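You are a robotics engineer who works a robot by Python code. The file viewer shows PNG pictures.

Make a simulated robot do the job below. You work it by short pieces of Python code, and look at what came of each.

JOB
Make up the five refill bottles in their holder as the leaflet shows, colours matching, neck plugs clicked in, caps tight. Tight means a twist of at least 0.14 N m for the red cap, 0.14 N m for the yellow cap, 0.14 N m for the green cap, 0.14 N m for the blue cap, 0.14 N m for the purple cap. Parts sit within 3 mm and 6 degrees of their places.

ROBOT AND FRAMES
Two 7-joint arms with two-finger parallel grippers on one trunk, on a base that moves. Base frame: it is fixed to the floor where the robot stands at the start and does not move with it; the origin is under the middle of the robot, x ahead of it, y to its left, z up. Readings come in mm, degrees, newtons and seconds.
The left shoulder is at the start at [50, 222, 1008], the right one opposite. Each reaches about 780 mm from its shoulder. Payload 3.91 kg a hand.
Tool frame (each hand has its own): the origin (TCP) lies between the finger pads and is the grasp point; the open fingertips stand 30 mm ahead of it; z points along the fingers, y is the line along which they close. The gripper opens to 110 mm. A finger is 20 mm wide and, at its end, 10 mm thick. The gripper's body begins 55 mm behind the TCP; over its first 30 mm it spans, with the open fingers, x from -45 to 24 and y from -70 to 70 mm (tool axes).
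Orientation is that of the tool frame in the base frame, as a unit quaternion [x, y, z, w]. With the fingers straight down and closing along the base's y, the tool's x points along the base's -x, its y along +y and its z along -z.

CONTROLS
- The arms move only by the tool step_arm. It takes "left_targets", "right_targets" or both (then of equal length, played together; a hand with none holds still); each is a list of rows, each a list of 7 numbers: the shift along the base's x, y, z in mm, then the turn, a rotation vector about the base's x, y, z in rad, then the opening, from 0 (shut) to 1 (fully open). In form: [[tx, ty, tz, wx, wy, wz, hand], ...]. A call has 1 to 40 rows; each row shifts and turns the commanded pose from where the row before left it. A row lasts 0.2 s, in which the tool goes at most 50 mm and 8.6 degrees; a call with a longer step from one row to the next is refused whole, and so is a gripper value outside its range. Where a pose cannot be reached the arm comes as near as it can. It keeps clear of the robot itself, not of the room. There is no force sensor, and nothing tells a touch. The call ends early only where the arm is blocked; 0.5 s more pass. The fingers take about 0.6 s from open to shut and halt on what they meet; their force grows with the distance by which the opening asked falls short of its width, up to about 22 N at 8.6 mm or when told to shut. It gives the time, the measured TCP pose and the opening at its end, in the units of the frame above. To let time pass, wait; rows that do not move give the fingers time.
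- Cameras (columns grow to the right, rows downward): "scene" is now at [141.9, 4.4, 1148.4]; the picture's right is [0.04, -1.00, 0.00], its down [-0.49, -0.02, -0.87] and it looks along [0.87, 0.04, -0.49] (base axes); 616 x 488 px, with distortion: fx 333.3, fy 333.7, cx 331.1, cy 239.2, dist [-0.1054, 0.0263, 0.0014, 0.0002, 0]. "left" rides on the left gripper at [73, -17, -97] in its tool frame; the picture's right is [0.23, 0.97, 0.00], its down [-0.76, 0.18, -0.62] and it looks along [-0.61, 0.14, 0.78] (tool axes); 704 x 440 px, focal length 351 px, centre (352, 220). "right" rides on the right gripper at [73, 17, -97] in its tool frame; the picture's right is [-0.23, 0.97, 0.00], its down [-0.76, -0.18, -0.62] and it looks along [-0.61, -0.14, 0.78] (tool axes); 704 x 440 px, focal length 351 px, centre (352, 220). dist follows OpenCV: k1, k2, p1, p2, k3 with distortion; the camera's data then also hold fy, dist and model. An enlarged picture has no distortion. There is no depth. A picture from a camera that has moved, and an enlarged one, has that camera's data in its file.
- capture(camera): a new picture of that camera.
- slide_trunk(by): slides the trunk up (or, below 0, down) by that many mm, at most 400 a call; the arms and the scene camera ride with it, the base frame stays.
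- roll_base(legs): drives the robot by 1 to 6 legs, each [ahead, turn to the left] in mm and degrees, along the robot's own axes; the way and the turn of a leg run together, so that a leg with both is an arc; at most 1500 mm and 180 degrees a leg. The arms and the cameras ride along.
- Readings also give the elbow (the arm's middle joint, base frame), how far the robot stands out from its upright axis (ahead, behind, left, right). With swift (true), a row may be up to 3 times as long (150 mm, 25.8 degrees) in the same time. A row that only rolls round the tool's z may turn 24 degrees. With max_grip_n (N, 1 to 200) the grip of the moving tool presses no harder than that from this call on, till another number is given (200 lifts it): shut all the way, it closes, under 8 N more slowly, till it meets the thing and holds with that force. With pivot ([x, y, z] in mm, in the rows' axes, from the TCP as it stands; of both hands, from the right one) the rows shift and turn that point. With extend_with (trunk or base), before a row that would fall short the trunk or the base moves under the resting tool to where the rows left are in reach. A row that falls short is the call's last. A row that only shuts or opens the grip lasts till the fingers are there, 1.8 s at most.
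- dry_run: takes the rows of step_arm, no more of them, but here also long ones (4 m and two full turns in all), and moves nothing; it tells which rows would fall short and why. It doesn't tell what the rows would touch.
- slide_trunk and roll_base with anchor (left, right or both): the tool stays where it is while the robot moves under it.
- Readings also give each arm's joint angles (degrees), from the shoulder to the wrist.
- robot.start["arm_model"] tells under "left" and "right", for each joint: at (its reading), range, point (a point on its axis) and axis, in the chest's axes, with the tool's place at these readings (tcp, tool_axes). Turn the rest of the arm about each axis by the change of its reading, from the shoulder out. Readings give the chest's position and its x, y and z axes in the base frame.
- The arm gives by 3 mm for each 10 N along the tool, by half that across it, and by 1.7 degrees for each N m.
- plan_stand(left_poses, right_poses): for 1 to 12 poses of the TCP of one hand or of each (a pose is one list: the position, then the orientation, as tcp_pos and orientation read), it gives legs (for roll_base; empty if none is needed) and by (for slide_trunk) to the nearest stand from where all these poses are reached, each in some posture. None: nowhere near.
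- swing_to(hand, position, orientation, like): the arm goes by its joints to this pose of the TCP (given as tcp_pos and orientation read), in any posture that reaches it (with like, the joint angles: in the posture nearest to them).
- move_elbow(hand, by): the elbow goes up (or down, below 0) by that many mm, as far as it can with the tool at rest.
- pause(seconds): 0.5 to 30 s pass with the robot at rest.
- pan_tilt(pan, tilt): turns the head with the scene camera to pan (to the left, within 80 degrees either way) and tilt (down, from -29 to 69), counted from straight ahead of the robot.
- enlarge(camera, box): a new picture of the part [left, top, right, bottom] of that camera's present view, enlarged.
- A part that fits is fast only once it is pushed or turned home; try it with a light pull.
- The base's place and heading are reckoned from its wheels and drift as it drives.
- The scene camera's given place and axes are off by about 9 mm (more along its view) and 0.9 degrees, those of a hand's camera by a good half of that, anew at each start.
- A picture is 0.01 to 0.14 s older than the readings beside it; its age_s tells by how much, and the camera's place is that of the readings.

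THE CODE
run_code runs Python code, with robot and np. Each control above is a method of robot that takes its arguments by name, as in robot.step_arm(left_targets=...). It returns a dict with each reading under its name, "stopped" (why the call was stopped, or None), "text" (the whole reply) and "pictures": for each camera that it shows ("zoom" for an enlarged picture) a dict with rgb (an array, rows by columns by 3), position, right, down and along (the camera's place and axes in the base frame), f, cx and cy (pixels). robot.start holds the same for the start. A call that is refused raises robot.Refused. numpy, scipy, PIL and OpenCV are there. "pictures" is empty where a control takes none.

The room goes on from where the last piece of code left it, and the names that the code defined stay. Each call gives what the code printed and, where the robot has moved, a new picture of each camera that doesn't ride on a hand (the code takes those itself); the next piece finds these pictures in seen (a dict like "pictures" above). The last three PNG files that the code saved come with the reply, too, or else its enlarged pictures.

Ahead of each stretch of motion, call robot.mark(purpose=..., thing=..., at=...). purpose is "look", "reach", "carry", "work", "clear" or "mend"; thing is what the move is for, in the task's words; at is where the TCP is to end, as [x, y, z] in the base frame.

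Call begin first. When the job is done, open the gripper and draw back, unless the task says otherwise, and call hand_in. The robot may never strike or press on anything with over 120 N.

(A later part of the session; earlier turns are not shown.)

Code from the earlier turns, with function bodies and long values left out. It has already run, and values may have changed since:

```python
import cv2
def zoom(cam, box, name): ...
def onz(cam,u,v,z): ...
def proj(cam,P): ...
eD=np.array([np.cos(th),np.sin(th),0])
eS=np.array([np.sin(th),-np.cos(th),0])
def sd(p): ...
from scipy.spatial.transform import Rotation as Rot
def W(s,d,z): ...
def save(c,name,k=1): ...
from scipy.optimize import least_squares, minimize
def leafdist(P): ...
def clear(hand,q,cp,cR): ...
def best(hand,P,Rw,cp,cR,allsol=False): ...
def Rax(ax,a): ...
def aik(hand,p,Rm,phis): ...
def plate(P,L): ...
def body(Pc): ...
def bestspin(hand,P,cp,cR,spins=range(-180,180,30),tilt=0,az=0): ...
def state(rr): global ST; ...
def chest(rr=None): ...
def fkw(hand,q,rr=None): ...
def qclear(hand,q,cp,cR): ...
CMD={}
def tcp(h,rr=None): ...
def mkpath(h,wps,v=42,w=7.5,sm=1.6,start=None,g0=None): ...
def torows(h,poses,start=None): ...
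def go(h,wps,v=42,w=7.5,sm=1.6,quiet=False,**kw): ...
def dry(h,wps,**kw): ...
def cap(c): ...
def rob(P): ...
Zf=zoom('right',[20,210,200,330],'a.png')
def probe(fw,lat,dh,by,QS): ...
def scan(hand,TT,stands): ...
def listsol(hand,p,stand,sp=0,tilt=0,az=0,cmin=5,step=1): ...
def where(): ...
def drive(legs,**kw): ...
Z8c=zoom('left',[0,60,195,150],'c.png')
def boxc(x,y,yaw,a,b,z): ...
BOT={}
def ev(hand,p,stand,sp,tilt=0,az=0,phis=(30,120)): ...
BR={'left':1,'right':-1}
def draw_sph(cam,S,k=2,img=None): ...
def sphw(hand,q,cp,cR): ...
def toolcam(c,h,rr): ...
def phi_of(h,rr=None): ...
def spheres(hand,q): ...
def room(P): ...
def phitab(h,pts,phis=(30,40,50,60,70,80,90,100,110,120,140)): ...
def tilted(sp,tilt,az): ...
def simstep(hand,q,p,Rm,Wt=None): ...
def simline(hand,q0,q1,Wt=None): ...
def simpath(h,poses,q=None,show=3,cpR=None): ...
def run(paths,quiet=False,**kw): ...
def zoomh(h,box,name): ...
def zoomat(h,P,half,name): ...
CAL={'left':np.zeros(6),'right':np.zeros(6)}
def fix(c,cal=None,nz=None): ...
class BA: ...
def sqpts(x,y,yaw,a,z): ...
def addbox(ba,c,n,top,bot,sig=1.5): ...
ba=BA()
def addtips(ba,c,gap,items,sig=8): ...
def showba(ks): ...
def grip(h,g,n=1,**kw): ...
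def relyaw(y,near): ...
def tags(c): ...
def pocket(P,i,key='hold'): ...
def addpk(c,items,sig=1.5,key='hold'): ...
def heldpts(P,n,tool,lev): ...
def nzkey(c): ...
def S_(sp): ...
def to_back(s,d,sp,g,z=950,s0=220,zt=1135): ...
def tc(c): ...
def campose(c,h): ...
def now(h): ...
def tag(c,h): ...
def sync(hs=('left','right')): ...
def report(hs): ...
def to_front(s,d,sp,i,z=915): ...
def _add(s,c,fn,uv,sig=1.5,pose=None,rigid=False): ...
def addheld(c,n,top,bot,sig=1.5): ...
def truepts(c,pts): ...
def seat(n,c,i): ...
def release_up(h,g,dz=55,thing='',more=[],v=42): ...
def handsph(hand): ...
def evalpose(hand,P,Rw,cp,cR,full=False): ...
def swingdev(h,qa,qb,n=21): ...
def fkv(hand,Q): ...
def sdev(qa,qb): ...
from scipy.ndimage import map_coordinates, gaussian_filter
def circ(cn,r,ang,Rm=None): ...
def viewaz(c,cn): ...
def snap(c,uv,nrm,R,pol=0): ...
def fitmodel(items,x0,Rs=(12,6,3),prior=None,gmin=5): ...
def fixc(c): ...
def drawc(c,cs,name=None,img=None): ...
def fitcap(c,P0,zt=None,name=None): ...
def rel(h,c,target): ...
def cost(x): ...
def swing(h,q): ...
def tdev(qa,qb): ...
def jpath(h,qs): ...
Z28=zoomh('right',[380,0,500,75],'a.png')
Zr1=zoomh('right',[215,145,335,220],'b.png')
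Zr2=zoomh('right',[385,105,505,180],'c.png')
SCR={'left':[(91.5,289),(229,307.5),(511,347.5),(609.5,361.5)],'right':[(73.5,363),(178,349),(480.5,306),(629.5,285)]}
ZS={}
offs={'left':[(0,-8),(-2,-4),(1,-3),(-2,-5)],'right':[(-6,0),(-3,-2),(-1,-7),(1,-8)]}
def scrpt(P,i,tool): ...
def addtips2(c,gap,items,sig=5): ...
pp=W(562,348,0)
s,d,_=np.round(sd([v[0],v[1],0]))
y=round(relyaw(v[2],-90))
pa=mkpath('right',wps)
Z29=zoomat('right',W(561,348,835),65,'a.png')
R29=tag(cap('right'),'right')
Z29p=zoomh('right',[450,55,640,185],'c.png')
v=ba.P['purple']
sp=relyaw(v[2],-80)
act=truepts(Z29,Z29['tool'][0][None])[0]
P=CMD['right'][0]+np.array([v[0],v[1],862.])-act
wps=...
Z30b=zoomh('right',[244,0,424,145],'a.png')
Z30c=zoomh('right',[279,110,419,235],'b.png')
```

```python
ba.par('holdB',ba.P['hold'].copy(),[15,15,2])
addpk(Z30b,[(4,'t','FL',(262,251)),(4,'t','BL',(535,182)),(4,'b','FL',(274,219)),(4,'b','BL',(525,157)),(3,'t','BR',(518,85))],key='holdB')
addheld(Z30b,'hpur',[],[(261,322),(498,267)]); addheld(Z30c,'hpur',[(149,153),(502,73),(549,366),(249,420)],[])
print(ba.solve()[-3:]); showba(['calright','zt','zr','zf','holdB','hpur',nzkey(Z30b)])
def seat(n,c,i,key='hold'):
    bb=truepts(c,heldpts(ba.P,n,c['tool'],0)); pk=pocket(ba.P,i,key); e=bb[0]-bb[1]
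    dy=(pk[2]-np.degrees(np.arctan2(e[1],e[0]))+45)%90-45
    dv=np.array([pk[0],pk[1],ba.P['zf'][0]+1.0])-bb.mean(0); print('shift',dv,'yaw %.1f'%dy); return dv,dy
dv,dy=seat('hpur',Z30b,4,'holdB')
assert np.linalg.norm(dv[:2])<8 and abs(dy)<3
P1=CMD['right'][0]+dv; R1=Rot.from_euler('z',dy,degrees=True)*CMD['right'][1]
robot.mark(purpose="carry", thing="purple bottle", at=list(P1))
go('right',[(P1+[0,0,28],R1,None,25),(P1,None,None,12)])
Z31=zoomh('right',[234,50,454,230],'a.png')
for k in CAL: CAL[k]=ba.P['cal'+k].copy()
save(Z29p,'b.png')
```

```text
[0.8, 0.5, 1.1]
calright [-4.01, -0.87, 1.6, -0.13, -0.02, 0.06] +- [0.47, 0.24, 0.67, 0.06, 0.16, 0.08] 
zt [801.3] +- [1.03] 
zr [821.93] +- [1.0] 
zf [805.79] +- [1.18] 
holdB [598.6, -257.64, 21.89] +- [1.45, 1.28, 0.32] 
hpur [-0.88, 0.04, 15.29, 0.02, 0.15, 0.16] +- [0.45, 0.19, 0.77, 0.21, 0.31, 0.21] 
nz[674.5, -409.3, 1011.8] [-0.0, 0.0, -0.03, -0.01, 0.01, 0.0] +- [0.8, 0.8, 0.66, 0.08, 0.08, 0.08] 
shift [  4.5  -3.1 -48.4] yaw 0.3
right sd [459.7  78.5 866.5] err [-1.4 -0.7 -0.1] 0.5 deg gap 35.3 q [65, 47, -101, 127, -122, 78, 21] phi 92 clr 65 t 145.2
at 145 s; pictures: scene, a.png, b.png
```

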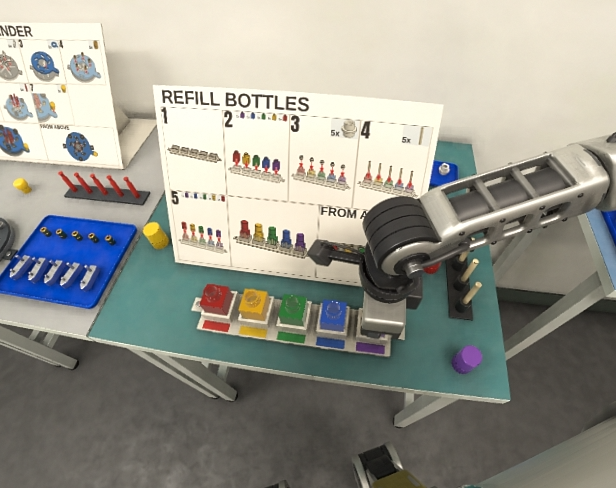

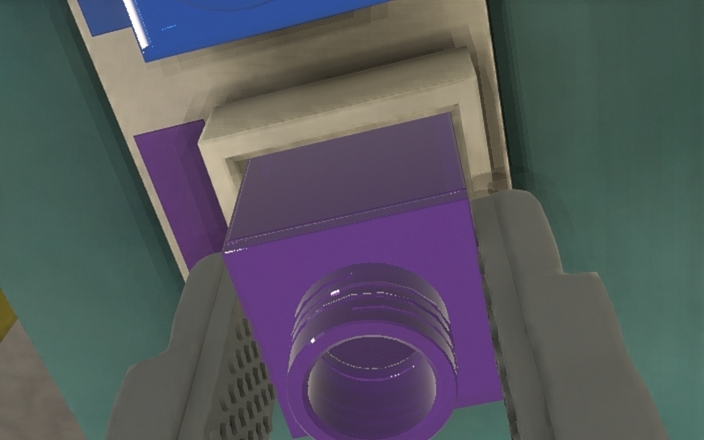

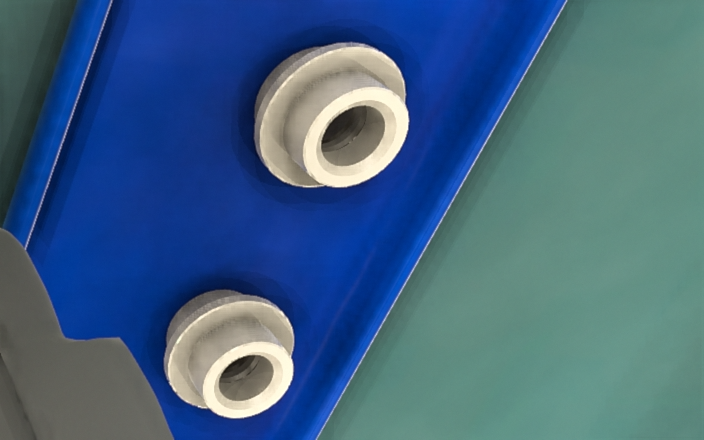

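```python
tag(Zf,'right'); tag(Z8c,'left')
ZT=801.5
views=[(Z29p,(355,136)),(Z29p,(248,379)),(Zf,(141,207)),(Zf,(224,283)),(Zf,(349,359))]
x0=[7.3,4.6,10.5,9.5,2.0,8.3,9.0]  # r top, r bore, r flange, flange top below top, flange thickness, r stub, stub length
for c,uv in views: x0+=list(onz(fixc(c),*uv,824))
items=[]
for i,(c,uv) in enumerate(views):
    C=lambda x,dz=0,i=i:x[7+3*i:10+3*i]-np.array([0,0,dz])
    items+=[(c,lambda x,C=C:(C(x),x[0],None),[(110,250)]),(c,lambda x,C=C:(C(x),x[1],None),[(0,360)],1),(c,lambda x,C=C:(C(x,x[3]),x[2],None),[(80,115),(245,280)])]
    if i>=2 or i==1: items+=[(c,lambda x,C=C:(C(x,x[3]+x[4]),x[2],None),[(-70,-45),(45,70)])]
    if i>=2: items+=[(c,lambda x,C=C:(C(x,x[3]+x[4]+x[6]),x[5],None),[(-60,60)],-1)]
x,q=fitmodel(items,x0,Rs=(8,5,3),prior=[3]*7+[20,20,0.5]*5)
print(np.round(x[:7],2).tolist(),[sd(x[7+3*i:10+3*i]) for i in range(5)],q)
for c,nm in ((Z29p,'a.png'),(Zf,'b.png')):
    cs=[]
    for i,(cc,uv) in enumerate(views):
        if cc is c:
            C=x[7+3*i:10+3*i]; cs+=[(C,x[0]),(C,x[1]),(C-[0,0,x[3]],x[2]),(C-[0,0,x[3]+x[4]+x[6]],x[5])]
    drawc(c,cs,nm)
# neck
hb=ba.P['hpur']; p,R=Z30c['tool']; cn=p+R.apply(hb[:3])
it=[(Z30c,lambda x:(cn+[x[0],x[1],x[2]],x[3],None),[(95,130),(230,265),(-60,60)]),(Z30c,lambda x:(cn+[x[0],x[1],x[2]-x[5]],x[4],None),[(-80,80)])]
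xn,q=fitmodel(it,[0,0,14,11.5,8.8,0.7],Rs=(20,10,5,3),prior=[.3,.3,10,3,3,.5]); print(np.round(xn,2).tolist(),q)
drawc(Z30c,[(cn+xn[:3],xn[3]),(cn+xn[:3]-[0,0,xn[5]],xn[4])],'c.png')
```

```text
[8.53, 4.75, 11.42, 8.08, 2.62, 8.44, 8.2] [array([548.8, 454.8, 824. ]), array([592.8, 453.6, 823.9]), array([583.8, 458.5, 824. ]), array([539.6, 459. , 824. ]), array([487.2, 442.5, 824. ])] [(28, 35), (90, 90), (18, 18), (31, 35), (90, 90), (18, 18), (14, 14), (35, 35), (90, 90), (18, 18), (14, 14), (30, 30), (35, 35), (90, 90), (18, 18), (12, 14), (30, 30), (35, 35), (90, 90), (18, 18), (14, 14), (30, 30)]
[-0.02, -0.0, 15.59, 11.83, 8.99, 0.22] [(47, 48), (38, 40)]
at 145 s; pictures: a.png, b.png, c.png
```

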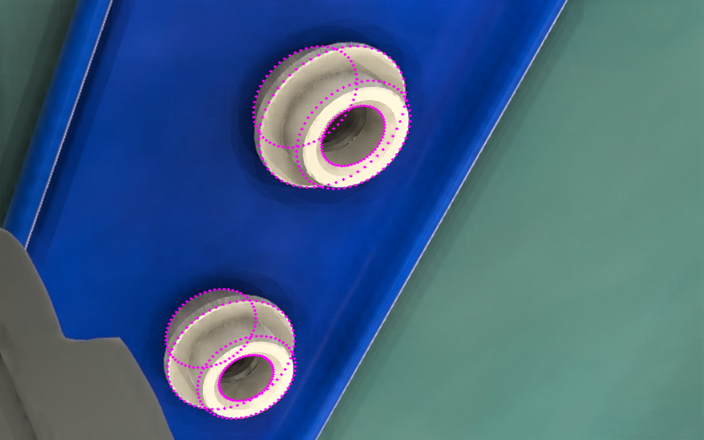

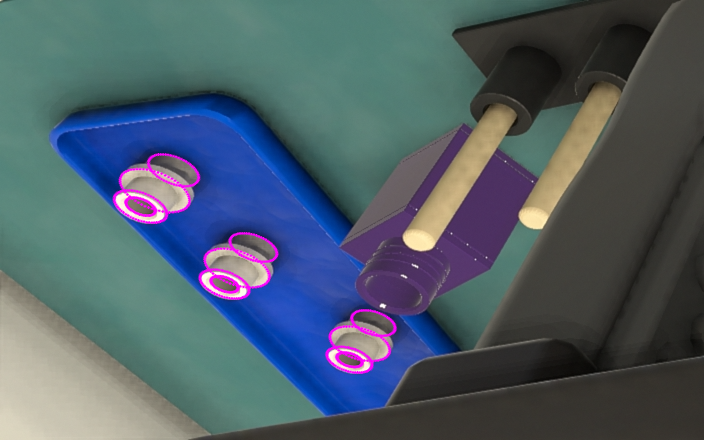

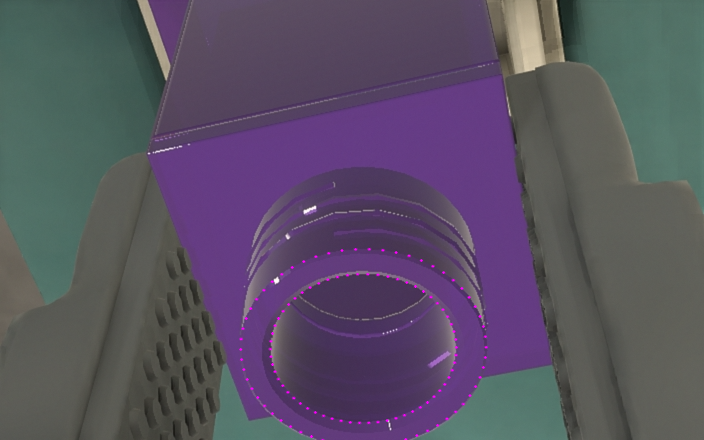

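```python
phitab('right',[(593,454,846,-90),(549,455,846,-90),(495,438,846,-90)])
pa=release_up('right',0.48,52,'purple bottle')
run({'right':pa})
Z32=zoomat('right',W(460,78,850),70,'a.png'); R32=tag(cap('right'),'right')
def back_r(s0,s,d,g,z=905,sp=-90):
    return [(W(s0,130,990),S_(sp),g),(W(0.7*s0+0.3*s,225,1125),None,g),(W(0.3*s0+0.7*s,350,1135),None,g),(W(s,d-8,1060),None,g),(W(s,d,z),None,g)]
wps=back_r(460,593,454,0.3)
simpath('right',mkpath('right',wps+[(W(593,454,846),None,None)]),show=0); print(dry('right',wps))
robot.mark(purpose="reach", thing="neck plug", at=list(wps[-1][0]))
go('right',wps)
Z33=zoomat('right',W(593,454,820),38,'b.png')
```

```text
[30, 40, 50, 60, 70, 80, 90, 100, 110, 120, 140]
(593, 454, 846, -90)         -   -   -   -   -   -   -   -   -   -   - None
(549, 455, 846, -90)         -   -   -   -   -   -   -   -   -   -   - None
(495, 438, 846, -90)         -   -   -   -   -   -   -   -   -   -   - None
right sd [461.   81.  919.5] err [ 1.4 -0.9  0.9] 0.2 deg gap 52.2 q [70, 49, -96, 133, -114, 84, 22] phi 92 clr 91 t 147.4
min clr 35
every row is in reach
right sd [592.2 455.3 902.8] err [ 0.9  1.3 -2.2] 0.1 deg gap 33.2 q [74, 38, -85, 34, -93, 77, -68] phi 89 clr 91 t 151.5
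at 151 s; pictures: scene, a.png, b.png
```

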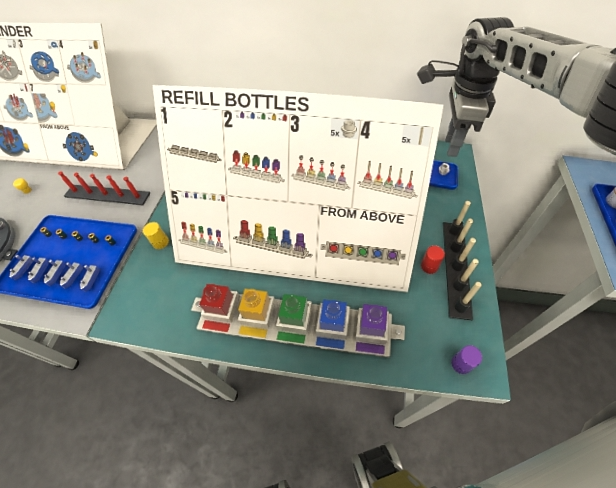

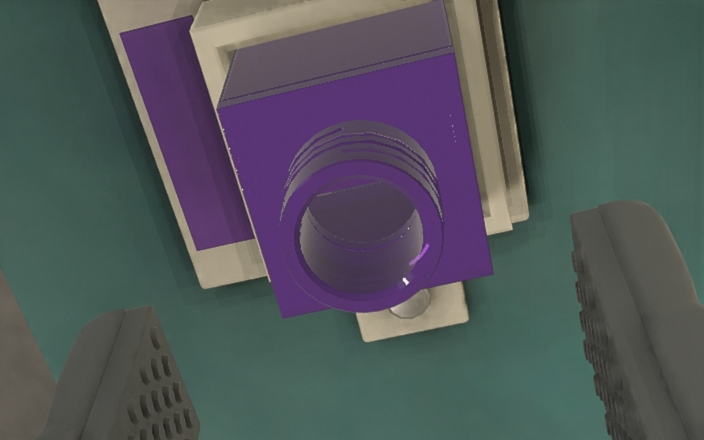

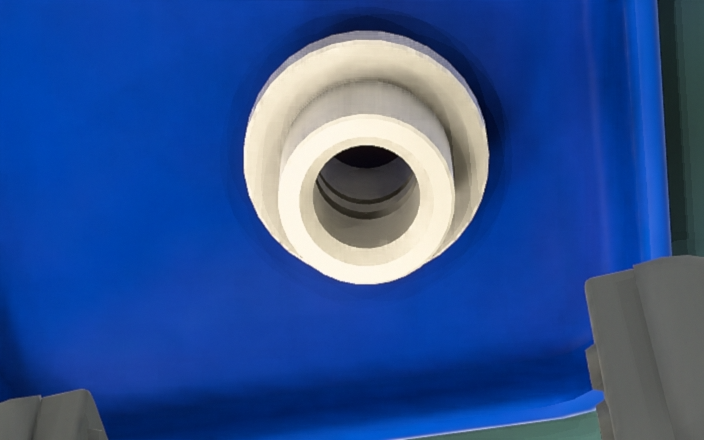

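```python
PG=dict(rt=8.0,rb=4.75,rf=11.4,hf=8.3,tf=2.5,rs=8.6,ls=8.2)
it=[(Z33,lambda x:(x[:3],x[3],None),[(-60,60),(140,220)]),(Z33,lambda x:(x[:3]-[0,0,x[5]],x[4],None),[(0,360)]),(Z33,lambda x:(x[:3]-[0,0,x[7]],x[6],None),[(80,125),(235,280)]),(Z33,lambda x:(x[:3]-[0,0,x[7]+x[8]],x[6],None),[(-50,50)],-1)]
c0=onz(fixc(Z33),365,199,824)
x,q=fitmodel(it,[*c0,8,4.75,1,11.4,8.3,2.5],Rs=(6,4,3),prior=[9,9,.2,2,2,1,2,3,2]); print(sd(x[:3]),np.round(x[3:],2).tolist(),q)
drawc(Z33,[(x[:3],x[3]),(x[:3]-[0,0,x[5]],x[4]),(x[:3]-[0,0,x[7]],x[6])],'a.png')
robot.mark(purpose="reach", thing="neck plug", at=list(CMD['right'][0]))
drive([[0,8]],anchor='right'); report(['right'])
Z34=zoomat('right',W(593,454,820),38,'b.png')
phitab('right',[(593,454,846,-90),(549,455,846,-90),(495,438,846,-90),(460,79,930,-90),(460,79,890,-90)])
```

```text
[593.2 455.5 824. ] [7.89, 4.79, 0.89, 11.37, 8.95, 2.35] [(50, 50), (90, 90), (24, 24), (25, 25)]
stopped None {}
robot s,d 455 -244 rel heading 34.3 chest [ 451.7 -243.9 1221.6]
right sd [591.  455.4 903.2] err [0. 0. 0.] 0.0 deg gap 33.2 q [71, 56, -84, 51, -92, 76, -62] phi 85 clr 91 t 153.7
                           [30, 40, 50, 60, 70, 80, 90, 100, 110, 120, 140]
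(593, 454, 846, -90)         -  58  58  58  58  58  58  58  58  58  58 [  46.   38.  -16.   40. -143.   87.  -75.]
(549, 455, 846, -90)         -  48  49  50  50  49  48  46  43  41  33 [  50.   34.  -21.   37. -142.   86.  -72.]
(495, 438, 846, -90)         -  21  20  19  17  15  12  10   7   3  -3 [  49.   30.  -24.   42. -143.   88.  -64.]
(460, 79, 930, -90)          -   -   -  96  96  96  96  96  96  96   - [  25.   50.  -48.  140. -125.  107.   13.]
(460, 79, 890, -90)          -   -   -  76  76  76  76  76  76  76   - [  20.   50.  -50.  136. -132.  102.    9.]
at 154 s; pictures: scene, a.png, b.png
```

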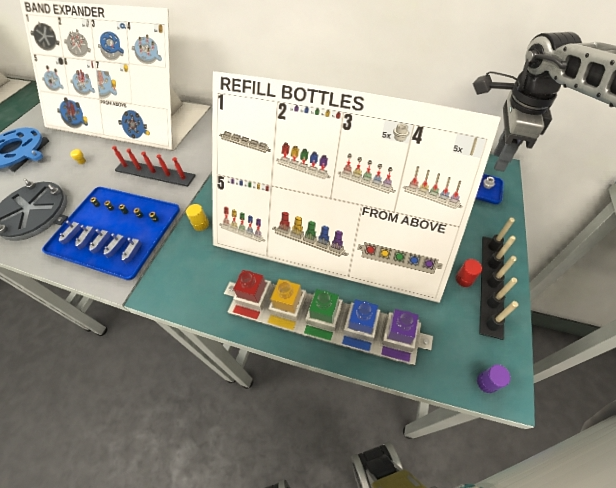

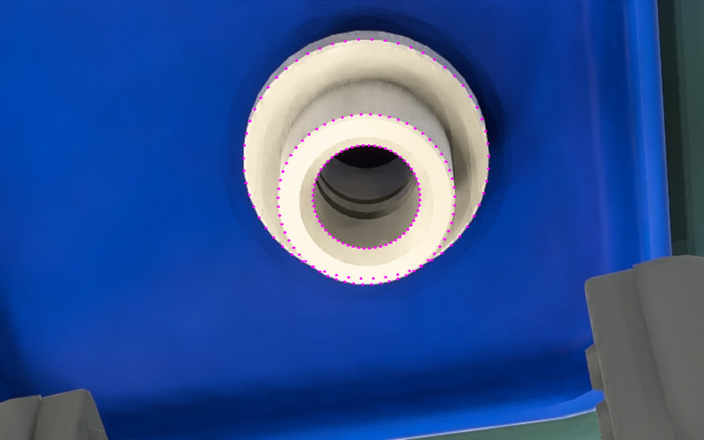

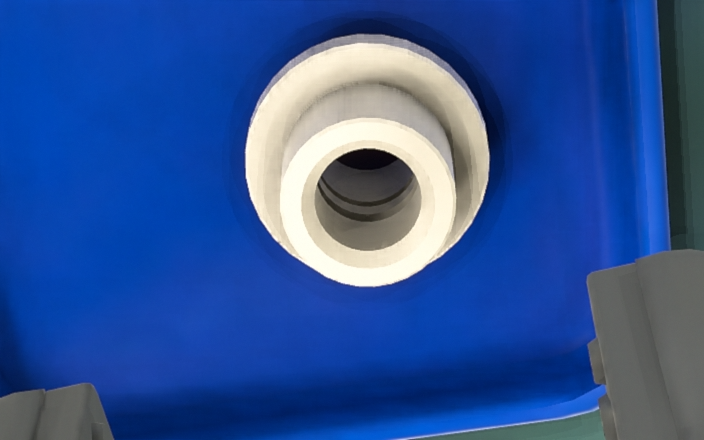

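```python
def plugitems(c,C,g,held=False):
    it=[(c,lambda x:(C(x),g(x)[0],None),[(-60,60),(140,220)]),(c,lambda x:(C(x)-[0,0,0.9],g(x)[1],None),[(0,360)]),(c,lambda x:(C(x)-[0,0,g(x)[3]+2.35],g(x)[2],None),[(-50,50)],-1)]
    if not held: it.append((c,lambda x:(C(x)-[0,0,g(x)[3]],g(x)[2],None),[(80,125),(235,280)]))
    return it
it=plugitems(Z33,lambda x:x[:3],lambda x:x[3:7])+plugitems(Z29p,lambda x:x[:3],lambda x:x[3:7])
x,q=fitmodel(it,[*W(593.1,455,824),7.9,4.8,11.4,8.9],Rs=(12,6,3)); print(sd(x[:3]),np.round(x[3:],2).tolist(),q)
PGEO=np.array([7.92,4.8,11.42,8.95])
def fitplug(c,P0,name=None,held=False,zs=1.0):
    # coarse: brightest blob near the guess, fine: edges
    P0=np.array(P0,float)
    if not held:
        im=c['rgb'].astype(float); m=(im.min(2)>0.55*np.percentile(im.min(2),99.5)).astype(np.uint8)
        m=cv2.morphologyEx(m,cv2.MORPH_CLOSE,np.ones((9,9),np.uint8)); n,lab,st,ce=cv2.connectedComponentsWithStats(m)
        uv=proj(fixc(c),P0-[0,0,5])[0]; k=[i for i in range(1,n) if st[i,4]>3000]; i=min(k,key=lambda i:np.linalg.norm(ce[i]-uv))
        b=st[i]; P0=onz(fixc(c),b[0]+b[2]/2,b[1]+b[3]/2,P0[2]-6.5)+[0,0,6.5]
    x,q=fitmodel(plugitems(c,lambda x:x[:3],lambda x:PGEO,held),P0,Rs=(14,8,4,3),prior=[9,9,zs]); print('plug',sd(x),q)
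    drawc(c,[(x,PGEO[0]),(x-[0,0,.9],PGEO[1]),(x-[0,0,PGEO[3]],PGEO[2])],name); return x
xp=fitplug(Z34,W(593,454,x[2]),'a.png')
```

```text
[594.  455.3 822. ] [7.99, 4.85, 11.51, 9.08] [(50, 50), (90, 90), (25, 25), (24, 24), (50, 50), (90, 90), (24, 25), (22, 24)]
plug [593.3 455.6 824.1] [(50, 50), (90, 90), (25, 25), (24, 24)]
at 154 s; pictures: a.png
```

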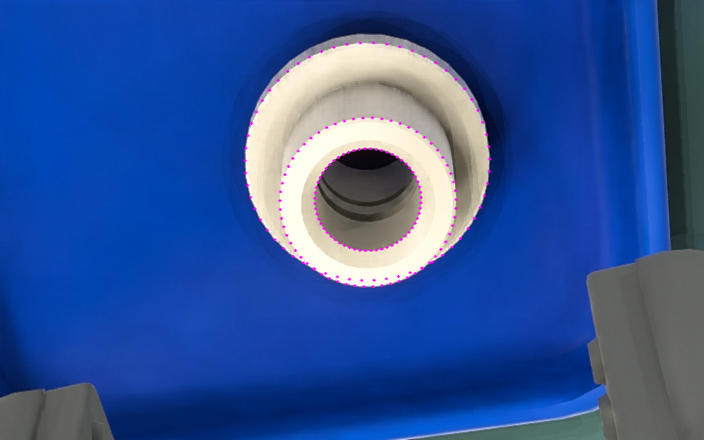

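```python
PGEO=np.array([8.0,4.85,11.5,9.0])
xp=fitplug(Z34,W(593,454,822),'a.png',zs=3)
P=rel('right',Z34,xp+[0,0,23.0])
robot.mark(purpose="reach", thing="neck plug", at=list(P))
go('right',[(P,None,0.27)],v=22); grip('right',0)
ZB=[277,105,417,195]
Z35=zoomh('right',ZB,'b.png')
p,R=Z35['tool']; xh=fitplug(Z35,p+R.apply([0,0,23]),'b.png',held=True,zs=3); print('in hand',R.inv().apply(xh-p))
```

```text
plug [593.9 455.5 822.7] [(50, 50), (90, 90), (25, 25), (24, 24)]
right sd [592.2 454.9 844.7] err [-1.1  1.3 -1. ] 0.1 deg gap 30.6 q [65, 50, -84, 40, -91, 69, -67] phi 82 clr 57 t 155.0
right sd [592.2 455.9 845.5] err [-0.2  1.7 -0.2] 0.1 deg gap 14.7 q [65, 50, -84, 40, -91, 69, -67] phi 82 clr 57 t 155.6
plug [592.3 456.1 822.1] [(47, 50), (72, 90), (20, 25)]
in hand [ 0.   0.1 23.4]
at 156 s; pictures: scene, a.png, b.png
```

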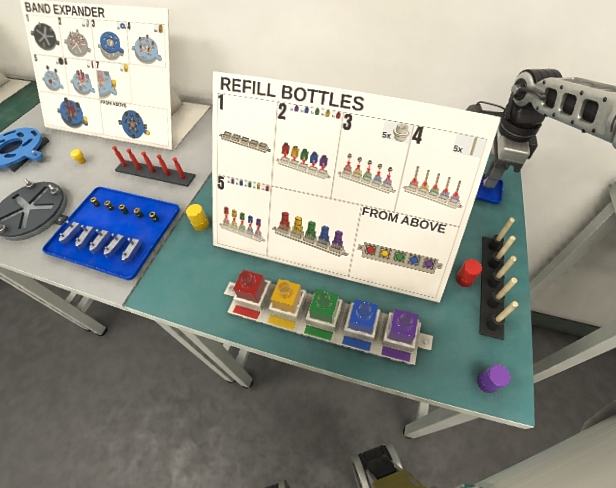

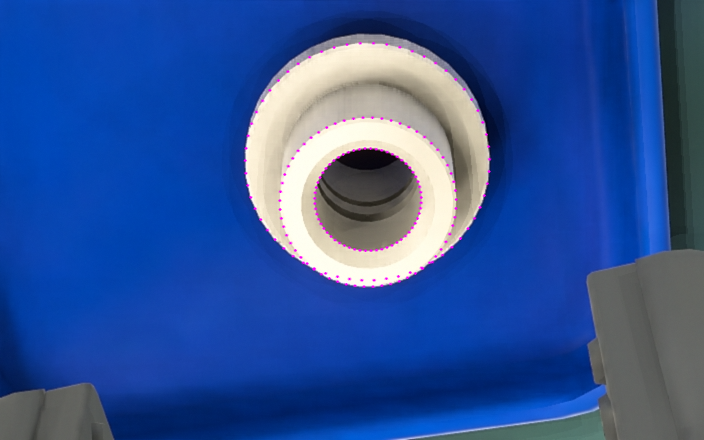

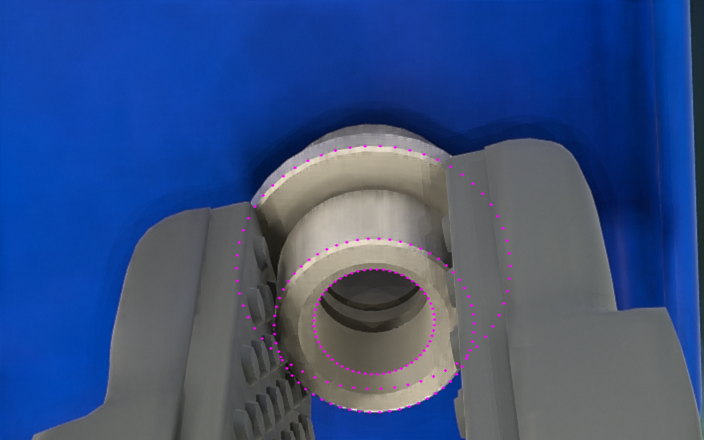

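```python
def fitgen(items,x0,Rs=(12,6,3),prior=None,gmin=5):
    """items: (camera, fn(x)->(points, points a little further along), weight)"""
    x=np.array(x0,float)
    for R in Rs:
        T=[]
        for c,fn,*_ in items:
            cc=fixc(c); A,B=fn(x); uv=proj(cc,A); tg=proj(cc,B)-uv; tg/=np.linalg.norm(tg,axis=1)[:,None]
            n=np.stack([tg[:,1],-tg[:,0]],1); e,g=snap(cc,uv,n,R); m=g>gmin
            if 'mask' in c:
                ii=np.clip(np.round(uv).astype(int),0,[c['mask'].shape[1]-1,c['mask'].shape[0]-1]); m&=c['mask'][ii[:,1],ii[:,0]]==0
            T.append((cc,fn,e,n,m))
        def f(x,split=False):
            o=[(((proj(cc,fn(x)[0])-e)*n).sum(1))[m] for cc,fn,e,n,m in T]
            if split: return o
            if prior is not None: o.append((x-np.array(x0))/np.array(prior)*2)
            return np.concatenate(o)
        x=least_squares(f,x,loss='cauchy',f_scale=max(R/5,0.8)).x
    return x,[(int((np.abs(r_)<1.5).sum()),len(r_)) for r_ in f(x,True)]
def handmask(c,gap,held=[]):
    """hide the fingers and the held part (tool-frame discs: x,y,z,r)"""
    cc=fixc(c); p,R=c['tool']; m=np.zeros(c['rgb'].shape[:2],np.uint8)
    for sg in (-1,1):
        for (z0,z1,t) in ((-45,12,17),(5,31,12)):
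            pts=np.array([[x,sg*(gap/2+y),z] for x in (-11,11) for y in (-1,t) for z in (z0,z1)])
            cv2.fillConvexPoly(m,cv2.convexHull(np.int32(proj(cc,p+R.apply(pts)))),1)
    if held:
        pts=np.vstack([p+R.apply(circ(np.array(h_[:3]),h_[3]+0.8,np.arange(0,360,20.))) for h_ in held])
        cv2.fillConvexPoly(m,cv2.convexHull(np.int32(proj(cc,pts))),1)
    c['mask']=cv2.dilate(m,np.ones((7,7),np.uint8)); return c
A_B,H_B,H_N=36.0,44.0,16.0
def botitems(c,neck=True):
    """x: neck top centre (3) and yaw"""
    it=[]; t=np.linspace(0.04,0.96,24)[:,None]
    for k in range(4):
        def fn(x,k=k):
            Q=sqpts(x[0],x[1],x[3],A_B,x[2]-H_N); a,b=Q[k],Q[(k+1)%4]; return a+(b-a)*t,a+(b-a)*(t+0.01)
        it.append((c,fn))
    return it
def fitbottle(c,N0,yaw,name=None,zs=1.0,Rs=(40,20,10,5,3),extra=[]):
    x0=np.r_[N0,yaw]; cc=fixc(c); az=viewaz(cc,np.array(N0))
    if 'mask' not in c: c['mask']=np.zeros(c['rgb'].shape[:2],np.uint8)
    m0=c['mask'].copy()
    x,q=fitgen(botitems(c),x0,Rs=Rs,prior=[9,9,zs,1.5])
    ang=az+np.arange(-70,71,4.)
    ring=lambda r,dz,ang=ang:(c,lambda x:(circ(x[:3]-[0,0,dz],r,ang),circ(x[:3]-[0,0,dz],r,ang+1)))
    x2,q2=fitgen(botitems(c)+[ring(12,0),ring(12,H_N)],x,Rs=(4,3),prior=[9,9,zs,1.5])
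    print('neck',sd(x2[:3]),'yaw %.1f'%(x2[3]-21.8),q2)
    im=drawc(c,[(x2[:3],12),(x2[:3],9)]+extra)
    for c_,fn in botitems(c):
        for p in proj(cc,fn(x2)[0]): cv2.circle(im,(int(round(p[0]*8)),int(round(p[1]*8))),7,(0,255,255),-1,cv2.LINE_AA,3)
    if name: save(im,name)
    return x2
pk=pocket(ba.P,4,'holdB'); handmask(Z32,52)
N4=fitbottle(Z32,[pk[0],pk[1],865],pk[2],'a.png',zs=2)
def front_r(s,d,s1,d1,z=920):
    return [(W(s,d,895),None,None,30),(W(s,d-12,1085),None,None),(W(0.65*s+0.35*s1,340,1145),None,None),(W(0.25*s+0.75*s1,220,1125),None,None),(W(s1-3,130,995),None,None),(W(s1,d1,z),None,None,30)]
s,d,_=sd(CMD['right'][0]); s1,d1,_=sd(N4[:3]); wps=front_r(s,d,s1,d1)
simpath('right',mkpath('right',wps),show=0)
robot.mark(purpose="carry", thing="neck plug", at=list(wps[-1][0]))
go('right',wps)
ZC=[247,55,447,185]
Z36=zoomh('right',ZC,'b.png')
```

```text
neck [459.   79.8 866.4] yaw -0.0 [(24, 24), (17, 20), (10, 24), (24, 24), (35, 36), (36, 36)]
min clr 43
right sd [456.9  79.9 917.9] err [-0.8  2.  -2.1] 0.2 deg gap 14.7 q [67, 58, -95, 139, -117, 83, 26] phi 91 clr 92 t 160.3
at 160 s; pictures: scene, a.png, b.png
```

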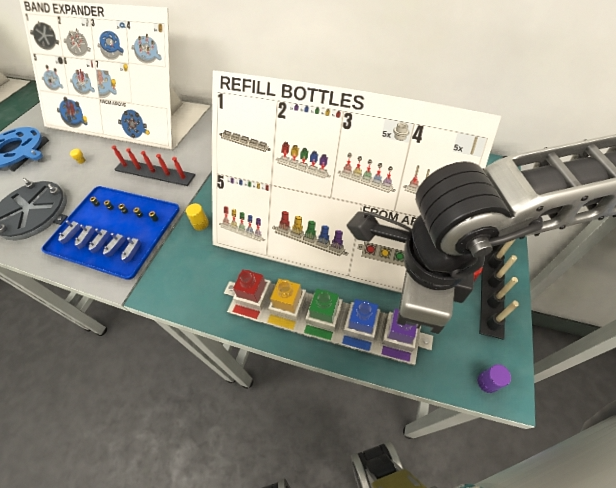

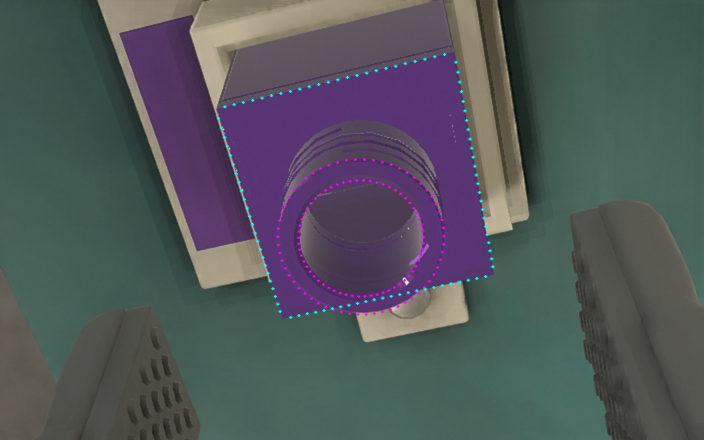

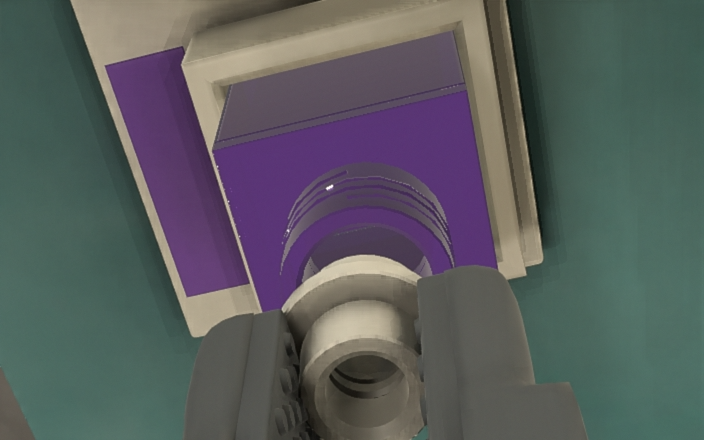

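```python
ZC=[247,62,447,187]
PLUGH=lambda t:[(t[0],t[1],t[2],8),(t[0],t[1],t[2]+9,11.5),(t[0],t[1],t[2]+11.5,11.5),(t[0],t[1],t[2]+19.5,9)]
def aimplug(N,name='a.png',t0=(0,0,23.3),Rs=(24,12,6,3),zs=1.5):
    zh=tag(robot.enlarge(camera='right',box=ZB)['pictures']['zoom'],'right'); p,R=zh['tool']
    xh=fitplug(zh,p+R.apply(t0),None,held=True,zs=1.0); t=R.inv().apply(xh-p)
    z=tag(robot.enlarge(camera='right',box=ZC)['pictures']['zoom'],'right'); handmask(z,ST['right_finger_gap'],PLUGH(t))
    n=fitbottle(z,N[:3],N[3],name,zs=zs,Rs=Rs,extra=[(xh,8)])
    bot=p+R.apply(t+[0,0,19.5]); dv=n[:3]-bot; print('in hand',t,'plug foot to neck',dv,'(s,d)',np.round([dv@eS,dv@eD],2).tolist())
    return n,t,dv
n,t,dv=aimplug(N4)
```

```text
plug [456.9  80.  894.4] [(43, 50), (72, 90), (17, 25)]
neck [457.2  80.  867.4] yaw 0.3 [(15, 15), (0, 0), (13, 15), (24, 24), (31, 34), (36, 36)]
in hand [ 0.   0.1 23.5] plug foot to neck [ 0.  -0.3 -7.6] (s,d) [0.28, -0.08]
at 160 s; pictures: a.png
```

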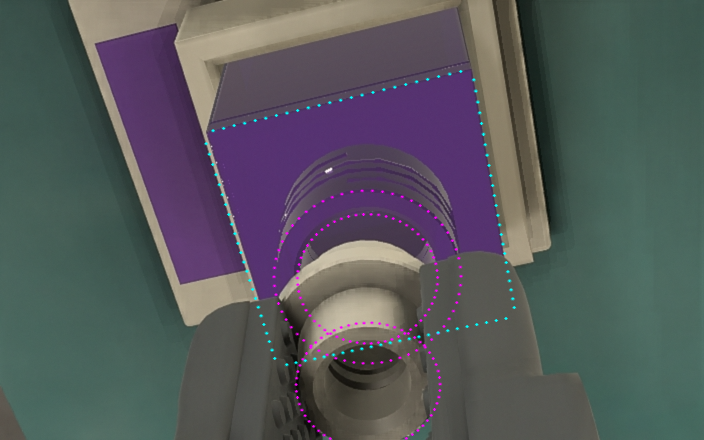

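```python
def colourview(c,N,yaw):
    cc=fixc(c); az=viewaz(cc,np.array(N)); pts=circ(np.array(N)-[0,0,H_N],15.5,az+np.arange(-70,71,5.)); uv=np.round(proj(cc,pts)).astype(int)
    H,Wd=c['rgb'].shape[:2]; uv=uv[(uv[:,0]>0)&(uv[:,1]>0)&(uv[:,0]<Wd)&(uv[:,1]<H)]
    im=c['rgb'].astype(float); ref=np.median(im[uv[:,1],uv[:,0]],0)
    ch=lambda a:(a+6)/(a+6).sum(-1,keepdims=True)
    D=np.linalg.norm(ch(gaussian_filter(im,(0.7,0.7,0)))-ch(ref),axis=-1); D=np.minimum(D/0.11,1)*200
    o={k:v for k,v in c.items() if k not in('_s','_f')}; o['rgb']=np.repeat(D[...,None],3,2); return o
def fitbottle(c,N0,yaw,name=None,zs=1.0,Rs=(40,20,10,5,3),extra=[]):
    x0=np.r_[N0,yaw]; cc=fixc(c); az=viewaz(cc,np.array(N0))
    if 'mask' not in c: c['mask']=np.zeros(c['rgb'].shape[:2],np.uint8)
    cv_=colourview(c,N0,yaw)
    x,q=fitgen(botitems(cv_),x0,Rs=Rs,prior=[9,9,zs,1.5],gmin=25)
    x,q=fitgen(botitems(c),x,Rs=(1.5,),prior=[9,9,zs,1.5])
    ang=az+np.arange(-70,71,4.)
    ring=lambda r,dz,ang=ang:(c,lambda x:(circ(x[:3]-[0,0,dz],r,ang),circ(x[:3]-[0,0,dz],r,ang+1)))
    x2,q2=fitgen(botitems(c)+[ring(12,0),ring(12,H_N)],x,Rs=(2,1.5),prior=[9,9,zs,1.5])
    print('neck',sd(x[:3]),sd(x2[:3]),'yaw %.1f'%(x2[3]-21.8),q2)
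    im=drawc(c,[(x2[:3],12),(x2[:3],9)]+extra)
    for c_,fn in botitems(c):
        for p in proj(cc,fn(x2)[0]): cv2.circle(im,(int(round(p[0]*8)),int(round(p[1]*8))),7,(0,255,255),-1,cv2.LINE_AA,3)
    if name: save(im,name)
    return x2
N4=fitbottle(Z32,[pk[0],pk[1],865],pk[2],None,zs=2)
n,t,dv=aimplug(N4)
```

```text
neck [459.3  79.8 865.4] [459.2  79.8 865.8] yaw -0.2 [(24, 24), (19, 19), (24, 24), (24, 24), (36, 36), (36, 36)]
plug [456.9  80.  894.4] [(43, 50), (71, 90), (17, 25)]
neck [458.   79.9 864.5] [457.9  80.  865. ] yaw 0.0 [(15, 15), (0, 0), (15, 15), (24, 24), (34, 34), (36, 36)]
in hand [ 0.   0.1 23.5] plug foot to neck [ 0.3 -1.  -9.9] (s,d) [1.06, -0.12]
at 160 s; pictures: a.png
```

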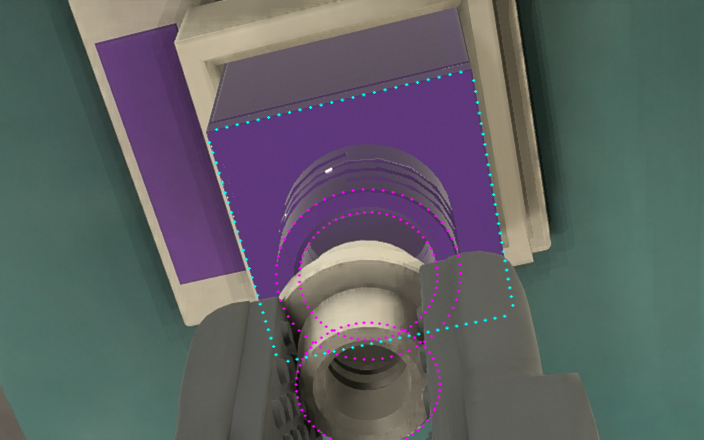

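```python
Pseat=CMD['right'][0]+dv-[0,0,8]
robot.mark(purpose="work", thing="neck plug", at=list(Pseat-[0,0,7]))
go('right',[(Pseat+[0,0,12],None,None,8),(Pseat,None,None,6),(Pseat-[0,0,7],None,None,4)],sm=1.0)
n,t,dv2=aimplug(n,'a.png',Rs=(10,5,3))
Zs_=zoom('scene',[365,280,445,365],'b.png')
```

```text
right sd [459.6  79.1 900.1] err [-0.7  0.2  5. ] 0.1 deg gap 14.7 q [66, 58, -98, 137, -120, 81, 26] phi 90 clr 82 t 161.7
plug [459.6  79.3 876.8] [(43, 50), (68, 90), (21, 25)]
neck [458.4  79.1 864.7] [458.4  79.1 864.7] yaw -0.1 [(11, 11), (0, 0), (11, 11), (24, 24), (4, 4), (3, 3)]
in hand [ 0.1  0.1 23.4] plug foot to neck [-0.7  1.1  7.5] (s,d) [-1.3, -0.2]
at 162 s; pictures: scene, a.png, b.png
```

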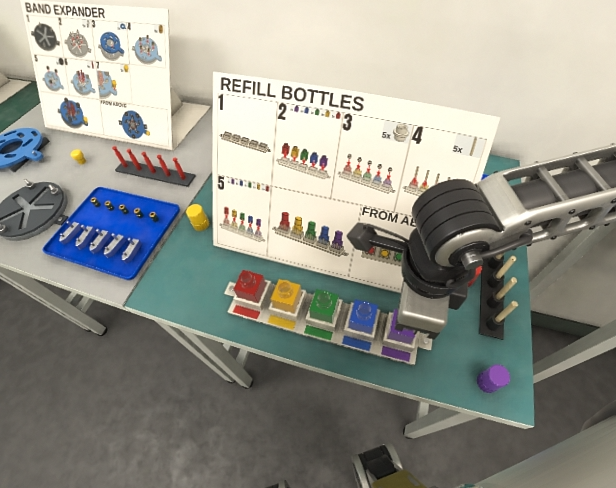

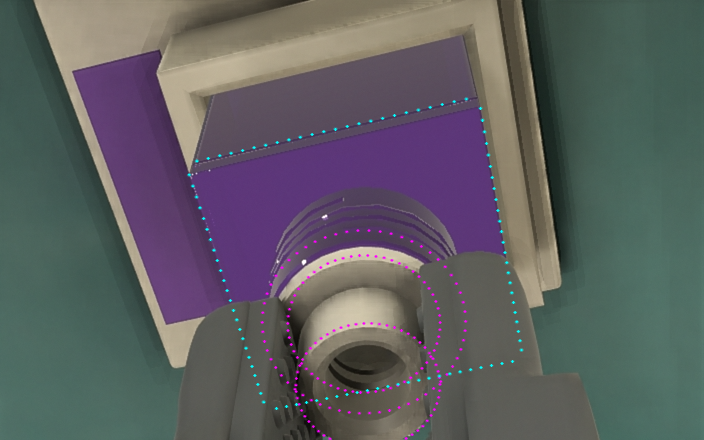

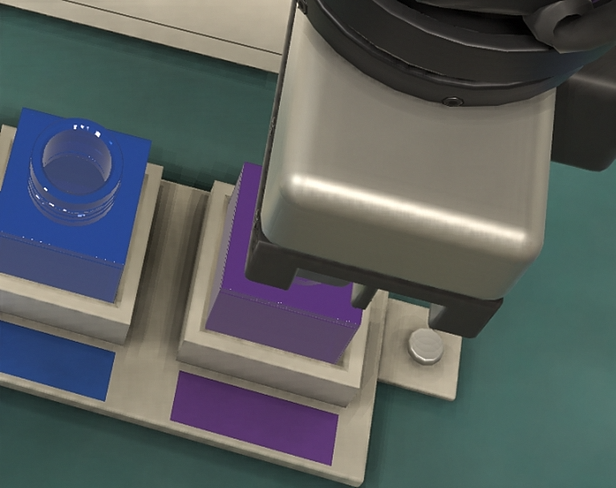

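```python
def colourview(c,N,yaw,th=0.055):
    cc=fixc(c); az=viewaz(cc,np.array(N)); pts=np.vstack([circ(np.array(N)-[0,0,H_N],r_,az+np.arange(-60,61,5.)) for r_ in (14,15.5)]); uv=np.round(proj(cc,pts)).astype(int)
    H,Wd=c['rgb'].shape[:2]; uv=uv[(uv[:,0]>0)&(uv[:,1]>0)&(uv[:,0]<Wd)&(uv[:,1]<H)]
    im=c['rgb'].astype(float); ref=np.median(im[uv[:,1],uv[:,0]],0)
    ch=lambda a:(a+6)/(a+6).sum(-1,keepdims=True)
    D=np.linalg.norm(ch(gaussian_filter(im,(0.8,0.8,0)))-ch(ref),axis=-1); D=np.clip((D-0.015)/(th-0.015),0,1)*200
    o={k:v for k,v in c.items() if k not in('_s','_f')}; o['rgb']=np.repeat(D[...,None],3,2); c['cv']=o['rgb']; return o
n,t,dv2=aimplug(np.r_[CMD['right'][0][:2]+[-0.7,0.2],865,21.8],'a.png',Rs=(16,8,4,3))
robot.mark(purpose="work", thing="neck plug (light pull)", at=list(Pseat+[0,0,4]))
go('right',[(Pseat+[0,0,4],None,None,6)],sm=1.0)
n2,t,dv3=aimplug(n+[0,0,3,0],'b.png',Rs=(16,8,4,3),zs=4)
```

```text
plug [459.6  79.3 876.8] [(43, 50), (67, 90), (21, 25)]
neck [459.8  79.1 864.6] [459.7  79.2 864.9] yaw -0.0 [(10, 10), (0, 0), (10, 10), (24, 24), (0, 0), (35, 35)]
in hand [ 0.1  0.1 23.4] plug foot to neck [-0.2 -0.1  7.6] (s,d) [0.02, -0.18]
right sd [459.5  79.8 906.7] err [-0.2  0.6  0.6] 0.1 deg gap 14.7 q [66, 58, -98, 138, -119, 81, 26] phi 90 clr 87 t 162.6
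plug [459.5  79.9 883.3] [(43, 50), (70, 90), (21, 25)]
neck [459.6  79.8 871. ] [459.5  79.8 871.3] yaw -0.2 [(10, 10), (0, 0), (9, 9), (24, 24), (0, 0), (34, 34)]
in hand [ 0.1  0.1 23.3] plug foot to neck [-0.1 -0.1  7.5] (s,d) [0.04, -0.18]
at 163 s; pictures: scene, a.png, b.png
```

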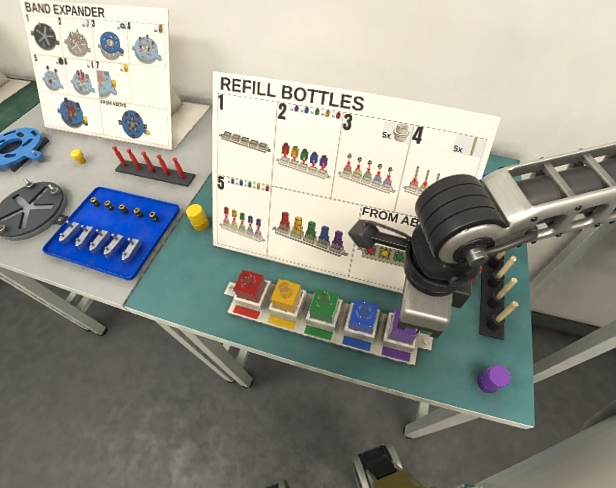

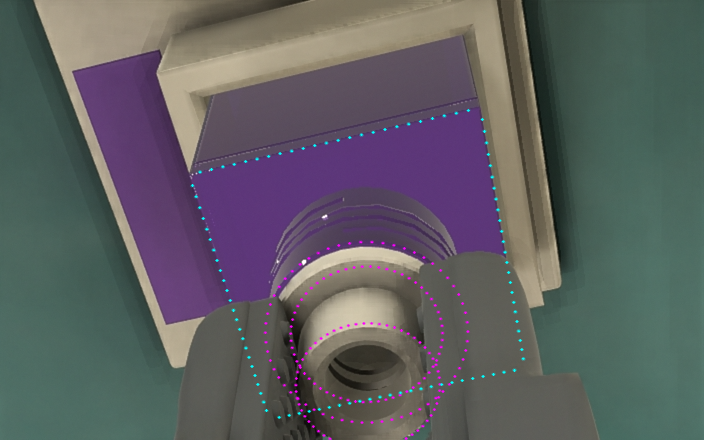

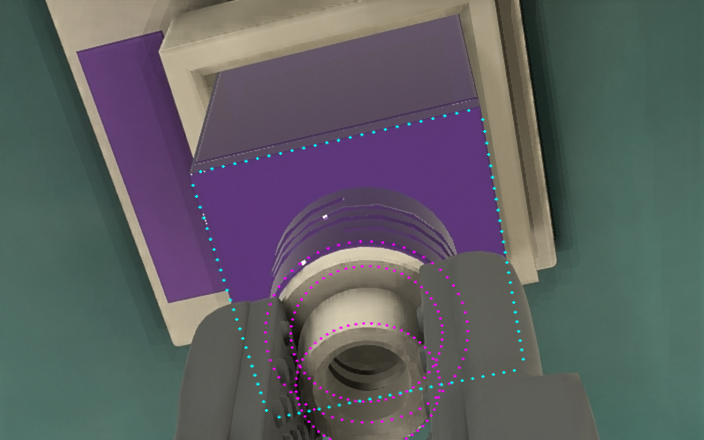

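```python
robot.mark(purpose="work", thing="neck plug", at=list(Pseat-[0,0,13]))
go('right',[(Pseat-[0,0,13],None,None,6)],sm=1.0)
n3,t,dv4=aimplug(n,'a.png',Rs=(16,8,4,3),zs=4)
```

```text
right sd [459.1  79.2 901.3] err [-0.9  0.7 12.2] 0.3 deg gap 14.8 q [65, 58, -98, 137, -121, 81, 26] phi 90 clr 83 t 163.6
plug [459.   79.5 878.1] [(40, 50), (76, 90), (21, 25)]
neck [459.3  79.4 865.8] [459.2  79.4 866.2] yaw -0.2 [(10, 10), (0, 0), (10, 10), (24, 24), (0, 0), (34, 34)]
in hand [ 0.1  0.1 23.2] plug foot to neck [-0.1 -0.2  7.6] (s,d) [0.13, -0.17]
at 164 s; pictures: scene, a.png
```

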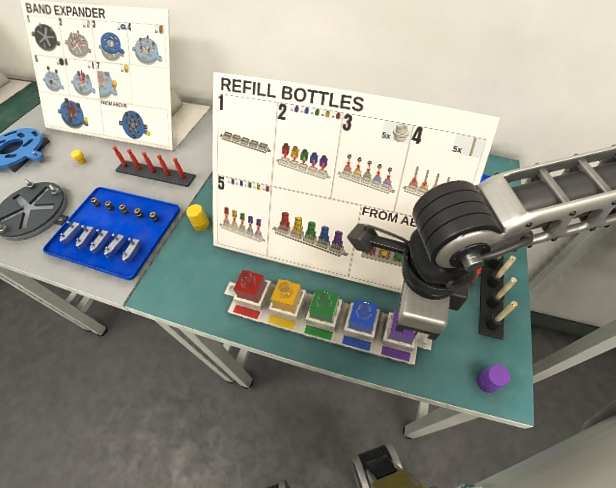

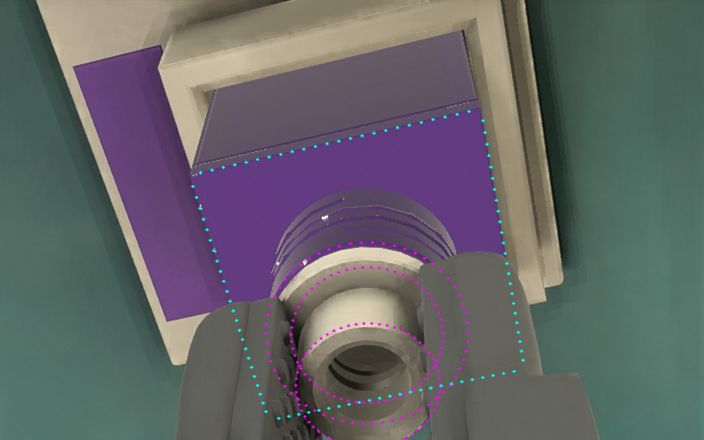

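```python
def let_go(h,Pz,g,dz,thing):
    p,R=CMD[h]; g0=ST[h+'_finger_gap']/110; robot.mark(purpose="clear", thing=thing, at=list(Pz+[0,0,dz]))
    return [((p+Pz)/2,R,0.0),(Pz,R,0.0),(Pz,R,(g0+g)/2),(Pz,R,g)]+mkpath(h,[(Pz+[0,0,dz],None,g,32)],g0=g,start=(Pz,R))
run({'right':let_go('right',Pseat-[0,0,2],0.3,35,'neck plug')},quiet=True)
Z37=zoomat('right',W(459,79,860),50,'a.png')
wps=back_r(459,549,455,0.3)
simpath('right',mkpath('right',wps+[(W(549,455,846),None,None)]),show=0)
robot.mark(purpose="reach", thing="neck plug", at=list(wps[-1][0]))
go('right',wps)
Z38=zoomat('right',W(549,455,820),38,'b.png'); xp=fitplug(Z38,W(549,455,822.5),'b.png',zs=2)
```

```text
min clr 35
right sd [551.4 454.7 904.2] err [ 0.6 -2.3 -0.8] 0.1 deg gap 33.6 q [70, 50, -81, 48, -95, 77, -59] phi 89 clr 75 t 169.8
plug [549.4 455.8 822.8] [(49, 50), (90, 90), (25, 25), (24, 24)]
at 170 s; pictures: scene, a.png, b.png
```

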